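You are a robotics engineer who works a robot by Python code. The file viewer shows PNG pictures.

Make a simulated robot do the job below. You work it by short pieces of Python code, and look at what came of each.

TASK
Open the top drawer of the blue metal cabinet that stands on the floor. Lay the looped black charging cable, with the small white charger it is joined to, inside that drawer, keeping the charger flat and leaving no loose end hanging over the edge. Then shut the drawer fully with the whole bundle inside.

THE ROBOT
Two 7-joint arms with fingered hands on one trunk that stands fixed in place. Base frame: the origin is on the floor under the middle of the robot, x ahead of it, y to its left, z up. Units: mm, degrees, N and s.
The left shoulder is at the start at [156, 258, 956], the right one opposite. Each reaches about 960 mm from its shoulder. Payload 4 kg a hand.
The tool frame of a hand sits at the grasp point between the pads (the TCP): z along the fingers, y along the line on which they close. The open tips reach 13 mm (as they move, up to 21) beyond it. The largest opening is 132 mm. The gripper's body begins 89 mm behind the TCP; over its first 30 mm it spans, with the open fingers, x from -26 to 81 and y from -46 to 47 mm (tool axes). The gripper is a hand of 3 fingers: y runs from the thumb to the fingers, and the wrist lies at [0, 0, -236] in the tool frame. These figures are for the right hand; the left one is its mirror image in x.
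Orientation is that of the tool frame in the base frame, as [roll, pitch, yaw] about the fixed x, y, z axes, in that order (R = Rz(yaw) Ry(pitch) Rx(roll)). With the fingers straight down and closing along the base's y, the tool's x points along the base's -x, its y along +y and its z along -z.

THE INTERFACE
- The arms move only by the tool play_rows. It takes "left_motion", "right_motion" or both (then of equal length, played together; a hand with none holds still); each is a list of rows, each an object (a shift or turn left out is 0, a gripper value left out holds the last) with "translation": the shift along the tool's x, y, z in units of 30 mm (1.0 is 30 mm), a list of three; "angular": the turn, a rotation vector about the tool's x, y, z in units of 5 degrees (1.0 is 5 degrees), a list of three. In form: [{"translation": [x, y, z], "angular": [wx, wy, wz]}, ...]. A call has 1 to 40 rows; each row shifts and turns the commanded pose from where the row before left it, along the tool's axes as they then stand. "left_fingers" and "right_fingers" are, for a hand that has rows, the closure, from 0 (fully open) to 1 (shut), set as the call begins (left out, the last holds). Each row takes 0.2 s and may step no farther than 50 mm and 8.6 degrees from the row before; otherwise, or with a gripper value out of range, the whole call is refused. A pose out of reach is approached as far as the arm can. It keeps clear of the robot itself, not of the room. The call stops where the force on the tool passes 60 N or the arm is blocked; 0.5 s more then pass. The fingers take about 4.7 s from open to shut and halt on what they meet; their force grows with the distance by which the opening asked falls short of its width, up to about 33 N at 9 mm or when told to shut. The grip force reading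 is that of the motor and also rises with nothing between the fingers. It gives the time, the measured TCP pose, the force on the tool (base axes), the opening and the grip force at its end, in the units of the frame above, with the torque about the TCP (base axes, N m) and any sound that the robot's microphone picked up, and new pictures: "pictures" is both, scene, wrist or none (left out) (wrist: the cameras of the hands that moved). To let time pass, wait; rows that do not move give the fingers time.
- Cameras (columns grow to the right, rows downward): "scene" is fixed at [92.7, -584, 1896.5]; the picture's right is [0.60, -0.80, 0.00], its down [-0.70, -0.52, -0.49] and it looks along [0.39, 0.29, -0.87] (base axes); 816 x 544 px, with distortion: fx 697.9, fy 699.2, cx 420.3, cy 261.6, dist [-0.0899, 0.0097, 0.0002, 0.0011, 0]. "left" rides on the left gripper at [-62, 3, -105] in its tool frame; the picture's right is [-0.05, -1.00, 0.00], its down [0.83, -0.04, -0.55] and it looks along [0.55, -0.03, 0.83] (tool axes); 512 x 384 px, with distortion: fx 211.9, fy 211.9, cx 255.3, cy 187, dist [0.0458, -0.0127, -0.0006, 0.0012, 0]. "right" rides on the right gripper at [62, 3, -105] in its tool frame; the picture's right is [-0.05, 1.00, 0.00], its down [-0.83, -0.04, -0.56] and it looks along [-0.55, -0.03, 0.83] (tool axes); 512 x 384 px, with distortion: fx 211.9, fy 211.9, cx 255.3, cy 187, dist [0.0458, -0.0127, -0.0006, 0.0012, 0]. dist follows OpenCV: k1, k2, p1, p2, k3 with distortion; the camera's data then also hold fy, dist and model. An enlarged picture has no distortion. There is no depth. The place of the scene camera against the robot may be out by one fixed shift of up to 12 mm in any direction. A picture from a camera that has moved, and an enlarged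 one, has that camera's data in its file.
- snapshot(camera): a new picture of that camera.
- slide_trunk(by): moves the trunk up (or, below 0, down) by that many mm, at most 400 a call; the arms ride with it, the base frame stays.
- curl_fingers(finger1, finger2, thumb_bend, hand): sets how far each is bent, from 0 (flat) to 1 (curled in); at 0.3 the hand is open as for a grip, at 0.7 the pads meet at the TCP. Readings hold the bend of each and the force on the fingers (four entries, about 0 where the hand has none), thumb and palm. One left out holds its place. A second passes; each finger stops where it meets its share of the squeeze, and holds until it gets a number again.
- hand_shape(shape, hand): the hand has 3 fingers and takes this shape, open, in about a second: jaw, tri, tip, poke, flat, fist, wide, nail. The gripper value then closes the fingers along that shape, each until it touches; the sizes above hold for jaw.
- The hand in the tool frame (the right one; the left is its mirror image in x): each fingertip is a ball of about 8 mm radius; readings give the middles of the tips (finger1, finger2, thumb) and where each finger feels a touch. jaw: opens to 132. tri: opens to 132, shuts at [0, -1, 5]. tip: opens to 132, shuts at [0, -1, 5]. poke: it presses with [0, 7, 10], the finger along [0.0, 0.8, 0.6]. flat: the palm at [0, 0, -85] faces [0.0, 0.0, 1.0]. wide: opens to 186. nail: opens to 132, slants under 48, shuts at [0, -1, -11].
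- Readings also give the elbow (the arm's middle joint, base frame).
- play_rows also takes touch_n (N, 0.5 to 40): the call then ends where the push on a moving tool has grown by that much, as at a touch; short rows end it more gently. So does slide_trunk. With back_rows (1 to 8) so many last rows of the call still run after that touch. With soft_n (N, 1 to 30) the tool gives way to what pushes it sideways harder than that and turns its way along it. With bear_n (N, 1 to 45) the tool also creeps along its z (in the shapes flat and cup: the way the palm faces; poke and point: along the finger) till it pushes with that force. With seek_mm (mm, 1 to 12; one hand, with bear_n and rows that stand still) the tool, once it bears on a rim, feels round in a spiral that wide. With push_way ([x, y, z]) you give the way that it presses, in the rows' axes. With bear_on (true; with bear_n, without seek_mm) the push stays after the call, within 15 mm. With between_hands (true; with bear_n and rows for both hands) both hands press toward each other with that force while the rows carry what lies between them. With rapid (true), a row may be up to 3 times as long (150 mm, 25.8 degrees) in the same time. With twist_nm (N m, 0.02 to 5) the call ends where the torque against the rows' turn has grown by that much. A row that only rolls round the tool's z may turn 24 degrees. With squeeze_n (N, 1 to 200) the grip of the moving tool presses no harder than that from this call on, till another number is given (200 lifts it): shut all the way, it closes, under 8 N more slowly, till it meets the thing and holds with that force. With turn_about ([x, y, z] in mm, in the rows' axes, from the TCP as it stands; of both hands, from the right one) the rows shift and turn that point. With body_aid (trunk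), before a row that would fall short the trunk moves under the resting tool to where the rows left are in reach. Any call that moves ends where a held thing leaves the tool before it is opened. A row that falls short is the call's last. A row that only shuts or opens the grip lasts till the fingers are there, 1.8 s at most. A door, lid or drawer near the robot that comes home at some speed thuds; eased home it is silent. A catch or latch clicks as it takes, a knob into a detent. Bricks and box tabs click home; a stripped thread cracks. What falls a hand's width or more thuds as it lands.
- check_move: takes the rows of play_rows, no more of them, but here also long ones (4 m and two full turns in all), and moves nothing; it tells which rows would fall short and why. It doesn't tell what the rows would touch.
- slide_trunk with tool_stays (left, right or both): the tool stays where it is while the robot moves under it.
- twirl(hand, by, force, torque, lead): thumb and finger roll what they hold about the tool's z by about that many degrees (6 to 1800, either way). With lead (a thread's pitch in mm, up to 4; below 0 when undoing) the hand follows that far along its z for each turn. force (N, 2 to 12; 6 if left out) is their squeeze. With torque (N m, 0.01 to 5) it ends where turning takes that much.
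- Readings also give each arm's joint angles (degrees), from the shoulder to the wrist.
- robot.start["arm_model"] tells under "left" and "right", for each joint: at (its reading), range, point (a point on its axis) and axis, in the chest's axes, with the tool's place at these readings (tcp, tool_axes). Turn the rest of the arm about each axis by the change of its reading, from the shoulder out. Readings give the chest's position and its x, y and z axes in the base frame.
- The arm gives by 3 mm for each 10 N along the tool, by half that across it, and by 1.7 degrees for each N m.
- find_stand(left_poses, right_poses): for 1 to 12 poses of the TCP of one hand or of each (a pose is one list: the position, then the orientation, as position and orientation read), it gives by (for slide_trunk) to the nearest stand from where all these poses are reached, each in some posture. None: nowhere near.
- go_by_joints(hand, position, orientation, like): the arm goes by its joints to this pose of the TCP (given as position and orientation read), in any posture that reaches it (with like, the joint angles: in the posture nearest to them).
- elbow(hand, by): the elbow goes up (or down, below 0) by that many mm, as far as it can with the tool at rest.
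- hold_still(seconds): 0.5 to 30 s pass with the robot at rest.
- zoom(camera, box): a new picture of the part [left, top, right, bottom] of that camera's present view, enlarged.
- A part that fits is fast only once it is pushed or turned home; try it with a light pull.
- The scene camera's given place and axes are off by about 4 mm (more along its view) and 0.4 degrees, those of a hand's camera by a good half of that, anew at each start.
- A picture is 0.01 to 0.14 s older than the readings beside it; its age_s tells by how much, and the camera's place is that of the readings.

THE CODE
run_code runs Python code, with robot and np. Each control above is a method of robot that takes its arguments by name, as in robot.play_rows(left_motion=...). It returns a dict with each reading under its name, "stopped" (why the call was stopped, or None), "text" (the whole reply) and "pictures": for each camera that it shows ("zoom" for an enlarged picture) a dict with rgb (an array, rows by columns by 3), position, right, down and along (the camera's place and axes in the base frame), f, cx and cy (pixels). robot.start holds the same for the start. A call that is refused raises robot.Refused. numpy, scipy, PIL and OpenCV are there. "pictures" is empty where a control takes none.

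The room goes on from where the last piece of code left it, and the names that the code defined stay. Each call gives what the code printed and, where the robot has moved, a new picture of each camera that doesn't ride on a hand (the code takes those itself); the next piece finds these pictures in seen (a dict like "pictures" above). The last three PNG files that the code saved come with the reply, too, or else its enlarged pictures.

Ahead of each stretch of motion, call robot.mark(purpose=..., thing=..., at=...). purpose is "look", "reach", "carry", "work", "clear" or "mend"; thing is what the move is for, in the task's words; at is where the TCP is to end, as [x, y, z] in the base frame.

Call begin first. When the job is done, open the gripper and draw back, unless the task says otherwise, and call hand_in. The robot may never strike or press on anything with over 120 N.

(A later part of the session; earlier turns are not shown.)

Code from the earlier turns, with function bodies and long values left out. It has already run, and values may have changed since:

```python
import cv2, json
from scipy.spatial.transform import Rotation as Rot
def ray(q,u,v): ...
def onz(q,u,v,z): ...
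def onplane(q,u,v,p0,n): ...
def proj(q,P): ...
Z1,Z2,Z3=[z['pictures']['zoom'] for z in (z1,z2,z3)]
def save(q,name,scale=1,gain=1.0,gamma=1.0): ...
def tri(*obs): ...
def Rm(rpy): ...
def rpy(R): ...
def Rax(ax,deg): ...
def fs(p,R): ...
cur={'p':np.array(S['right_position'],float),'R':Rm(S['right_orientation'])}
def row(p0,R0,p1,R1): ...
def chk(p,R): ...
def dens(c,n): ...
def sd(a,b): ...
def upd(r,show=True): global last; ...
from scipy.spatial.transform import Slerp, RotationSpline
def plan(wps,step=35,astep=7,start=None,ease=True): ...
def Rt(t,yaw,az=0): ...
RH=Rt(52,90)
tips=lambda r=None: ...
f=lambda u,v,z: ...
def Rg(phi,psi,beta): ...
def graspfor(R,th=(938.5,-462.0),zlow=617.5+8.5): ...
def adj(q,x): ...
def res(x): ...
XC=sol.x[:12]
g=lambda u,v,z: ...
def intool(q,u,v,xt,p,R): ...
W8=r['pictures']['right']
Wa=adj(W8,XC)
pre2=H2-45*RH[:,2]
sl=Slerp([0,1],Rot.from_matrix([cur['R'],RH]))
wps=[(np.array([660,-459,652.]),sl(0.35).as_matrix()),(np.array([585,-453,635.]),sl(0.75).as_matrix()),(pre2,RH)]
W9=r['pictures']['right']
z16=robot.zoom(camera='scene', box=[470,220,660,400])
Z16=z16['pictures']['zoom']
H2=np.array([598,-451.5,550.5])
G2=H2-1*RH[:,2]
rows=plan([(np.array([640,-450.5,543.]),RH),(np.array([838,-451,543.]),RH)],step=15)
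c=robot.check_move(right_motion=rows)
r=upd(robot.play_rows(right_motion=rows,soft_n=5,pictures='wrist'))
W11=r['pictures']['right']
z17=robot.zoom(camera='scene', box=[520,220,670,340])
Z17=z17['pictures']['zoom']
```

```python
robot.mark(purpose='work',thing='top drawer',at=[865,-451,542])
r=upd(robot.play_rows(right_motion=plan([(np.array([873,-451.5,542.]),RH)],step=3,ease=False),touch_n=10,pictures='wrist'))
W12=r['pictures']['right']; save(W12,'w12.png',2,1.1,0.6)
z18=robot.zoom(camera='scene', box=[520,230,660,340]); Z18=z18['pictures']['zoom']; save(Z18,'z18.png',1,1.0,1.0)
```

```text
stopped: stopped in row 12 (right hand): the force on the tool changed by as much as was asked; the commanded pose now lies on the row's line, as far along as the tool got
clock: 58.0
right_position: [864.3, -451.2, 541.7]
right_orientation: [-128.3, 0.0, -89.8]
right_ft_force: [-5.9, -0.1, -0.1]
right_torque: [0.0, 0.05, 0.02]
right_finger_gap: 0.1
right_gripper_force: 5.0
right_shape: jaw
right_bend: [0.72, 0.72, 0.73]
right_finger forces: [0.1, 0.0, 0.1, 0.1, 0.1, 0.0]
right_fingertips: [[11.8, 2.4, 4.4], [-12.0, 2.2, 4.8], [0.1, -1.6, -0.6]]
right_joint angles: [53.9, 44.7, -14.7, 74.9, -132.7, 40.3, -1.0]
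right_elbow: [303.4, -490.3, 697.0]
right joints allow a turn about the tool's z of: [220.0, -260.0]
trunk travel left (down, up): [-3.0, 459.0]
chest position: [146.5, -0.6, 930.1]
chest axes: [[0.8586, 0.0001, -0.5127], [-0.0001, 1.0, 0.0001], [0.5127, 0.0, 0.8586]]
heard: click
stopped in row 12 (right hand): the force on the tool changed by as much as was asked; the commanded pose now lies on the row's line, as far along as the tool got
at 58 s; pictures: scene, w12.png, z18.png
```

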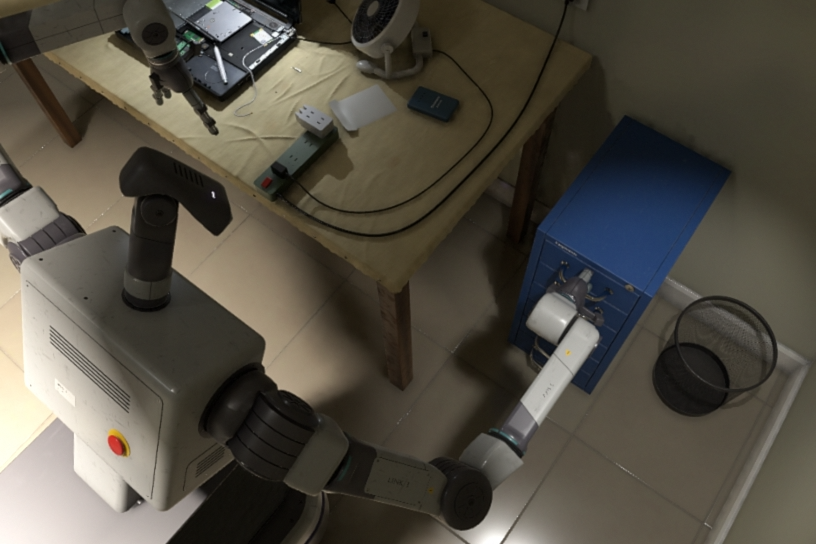

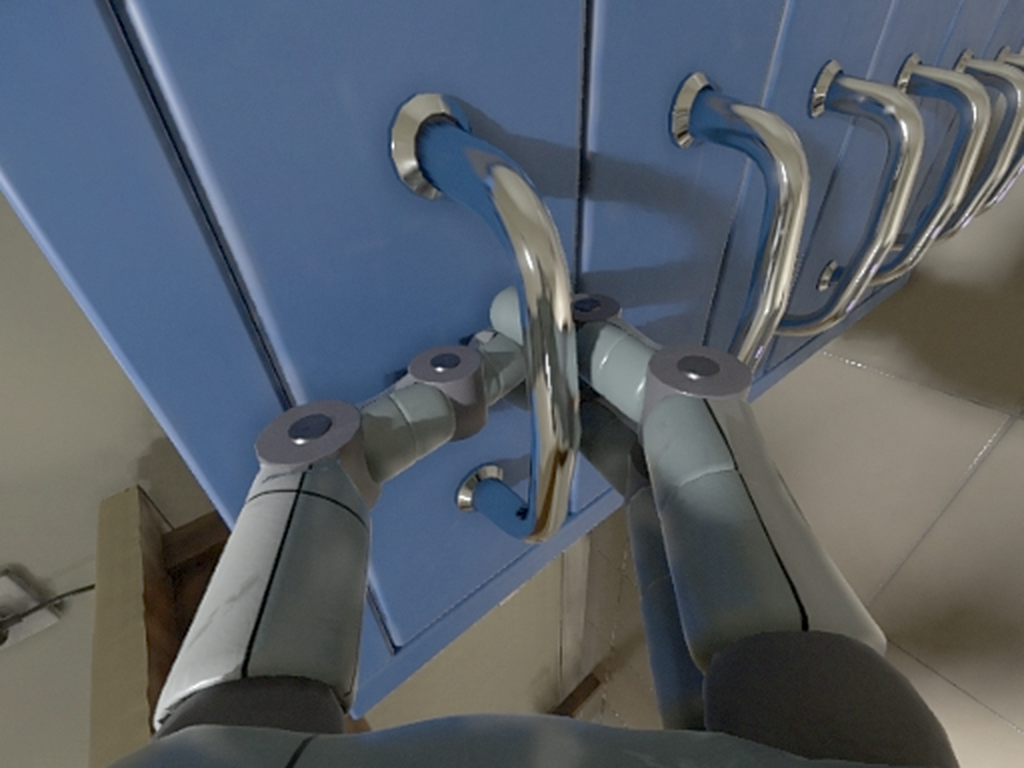

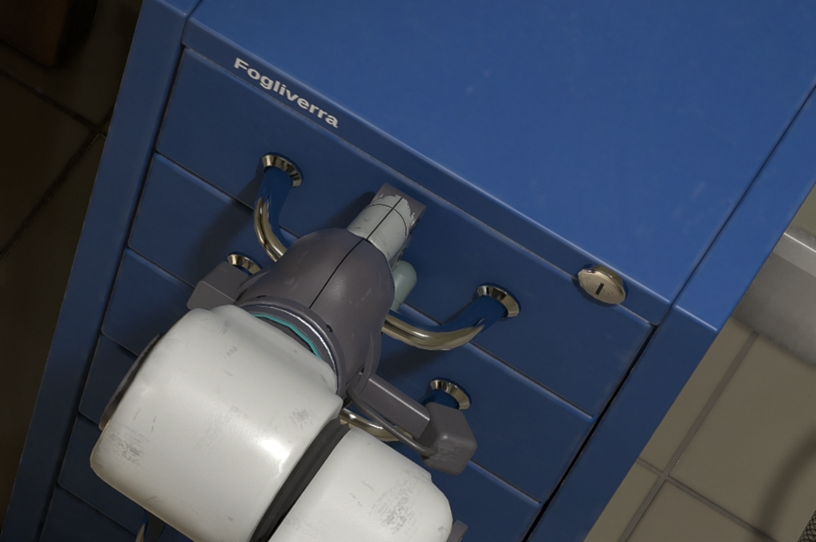

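```python
end=np.array([840,-451,546.])-190*RH[:,2]
robot.mark(purpose='clear',thing='top drawer handle',at=end.tolist())
ps=[cur['p']]+[np.array(p,float) for p in [(858,-451,542),(851,-451,542.5),(847,-451,543),(845,-451,543.5),(843.5,-451,544.3),(842,-451,545),(841,-451,545.5),(840,-451,546)]]
rows=[row(ps[i],cur['R'],ps[i+1],cur['R']) for i in range(len(ps)-1)]
r=upd(robot.play_rows(right_motion=rows,right_fingers=0.75),False); print(r['stopped'],r['right_position'],r['right_finger_gap'],r['right_ft_force'])
assert r['right_finger_gap']>22 and r['stopped'] is None
rows=plan([(end,RH)],step=13)
c=robot.check_move(right_motion=rows); print(c['text']); assert 'every row' in c['text']
r=upd(robot.play_rows(right_motion=rows,right_fingers=0.0,pictures='wrist'))
W13=r['pictures']['right']; save(W13,'w13.png',2,1.1,0.6)
z19=robot.zoom(camera='scene', box=[520,230,660,340]); Z19=z19['pictures']['zoom']; save(Z19,'z19.png')
a=cv2.cvtColor(Z3['rgb'],cv2.COLOR_RGB2GRAY).astype(np.float32); b=cv2.cvtColor(Z19['rgb'],cv2.COLOR_RGB2GRAY).astype(np.float32)
print('handle shift px',cv2.phaseCorrelate(a[135:215,240:320],b[135:215,240:320]),cv2.phaseCorrelate(a[265:345,455:535],b[265:345,455:535]))
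```

```text
None [842.9, -451.7, 547.0] 33.4 [-0.4, -0.3, 0.6]
every row is in reach
right fingertips at the last pose, as now bent (base frame): [[679.0, -462.0, 641.0], [678.0, -438.0, 640.0], [712.0, -450.0, 683.0]]
stopped: None
clock: 63.9
right_position: [691.4, -449.9, 661.3]
right_orientation: [-128.0, -0.1, -90.0]
right_ft_force: [-0.5, 0.0, 0.0]
right_torque: [-0.01, 0.02, 0.0]
right_finger_gap: 131.6
right_gripper_force: 0.0
right_shape: jaw
right_bend: [0.3, 0.3, 0.3]
right_finger forces: [0.0, 0.1, 0.1, 0.1, 0.0, 0.1]
right_fingertips: [[12.2, 73.6, 4.4], [-11.7, 73.8, 4.8], [-0.8, -74.5, 3.7]]
right_joint angles: [6.8, 63.9, 25.5, 116.3, -125.6, 49.2, 17.4]
right_elbow: [148.2, -568.4, 774.0]
right joints allow a turn about the tool's z of: [220.0, -200.0]
trunk travel left (down, up): [-3.0, 459.0]
chest position: [146.0, -0.7, 930.2]
chest axes: [[0.8588, 0.0001, -0.5123], [0.0, 1.0, 0.0002], [0.5123, -0.0002, 0.8588]]
handle shift px ((0.017049266241336625, 0.010053228766714994), 0.9358597320318222) ((-0.012591149352324749, 0.010862799391738065), 1.0388479238748551)
at 64 s; pictures: scene, w13.png, z19.png
```

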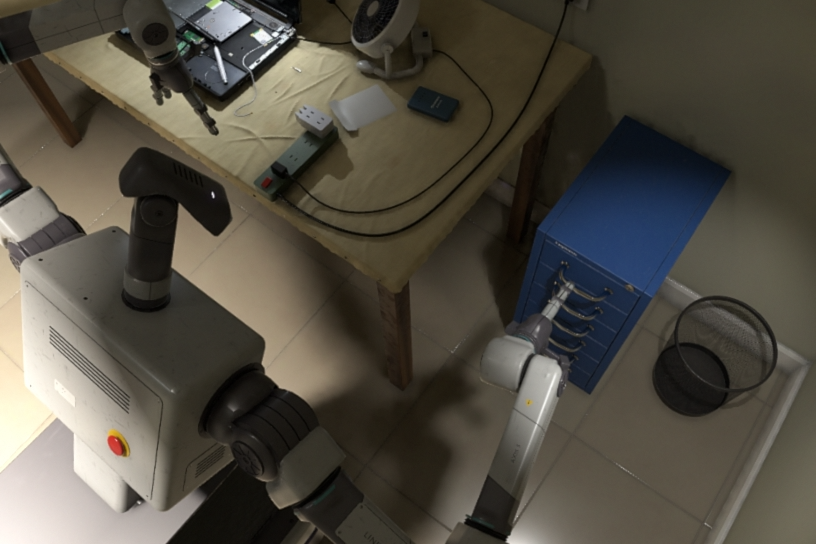

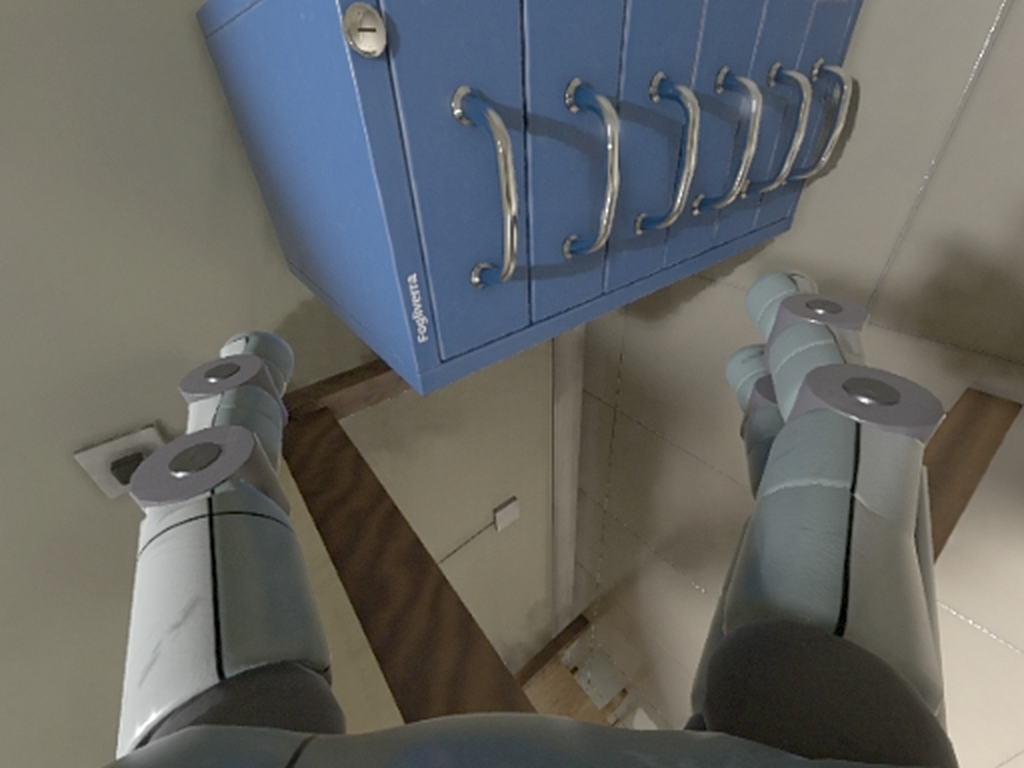

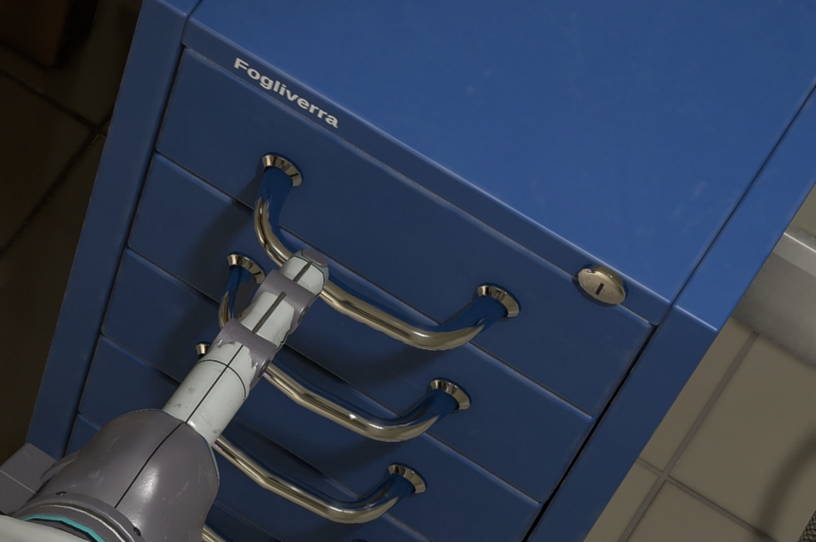

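Request:
hand_in()

```text
Handed in.
```

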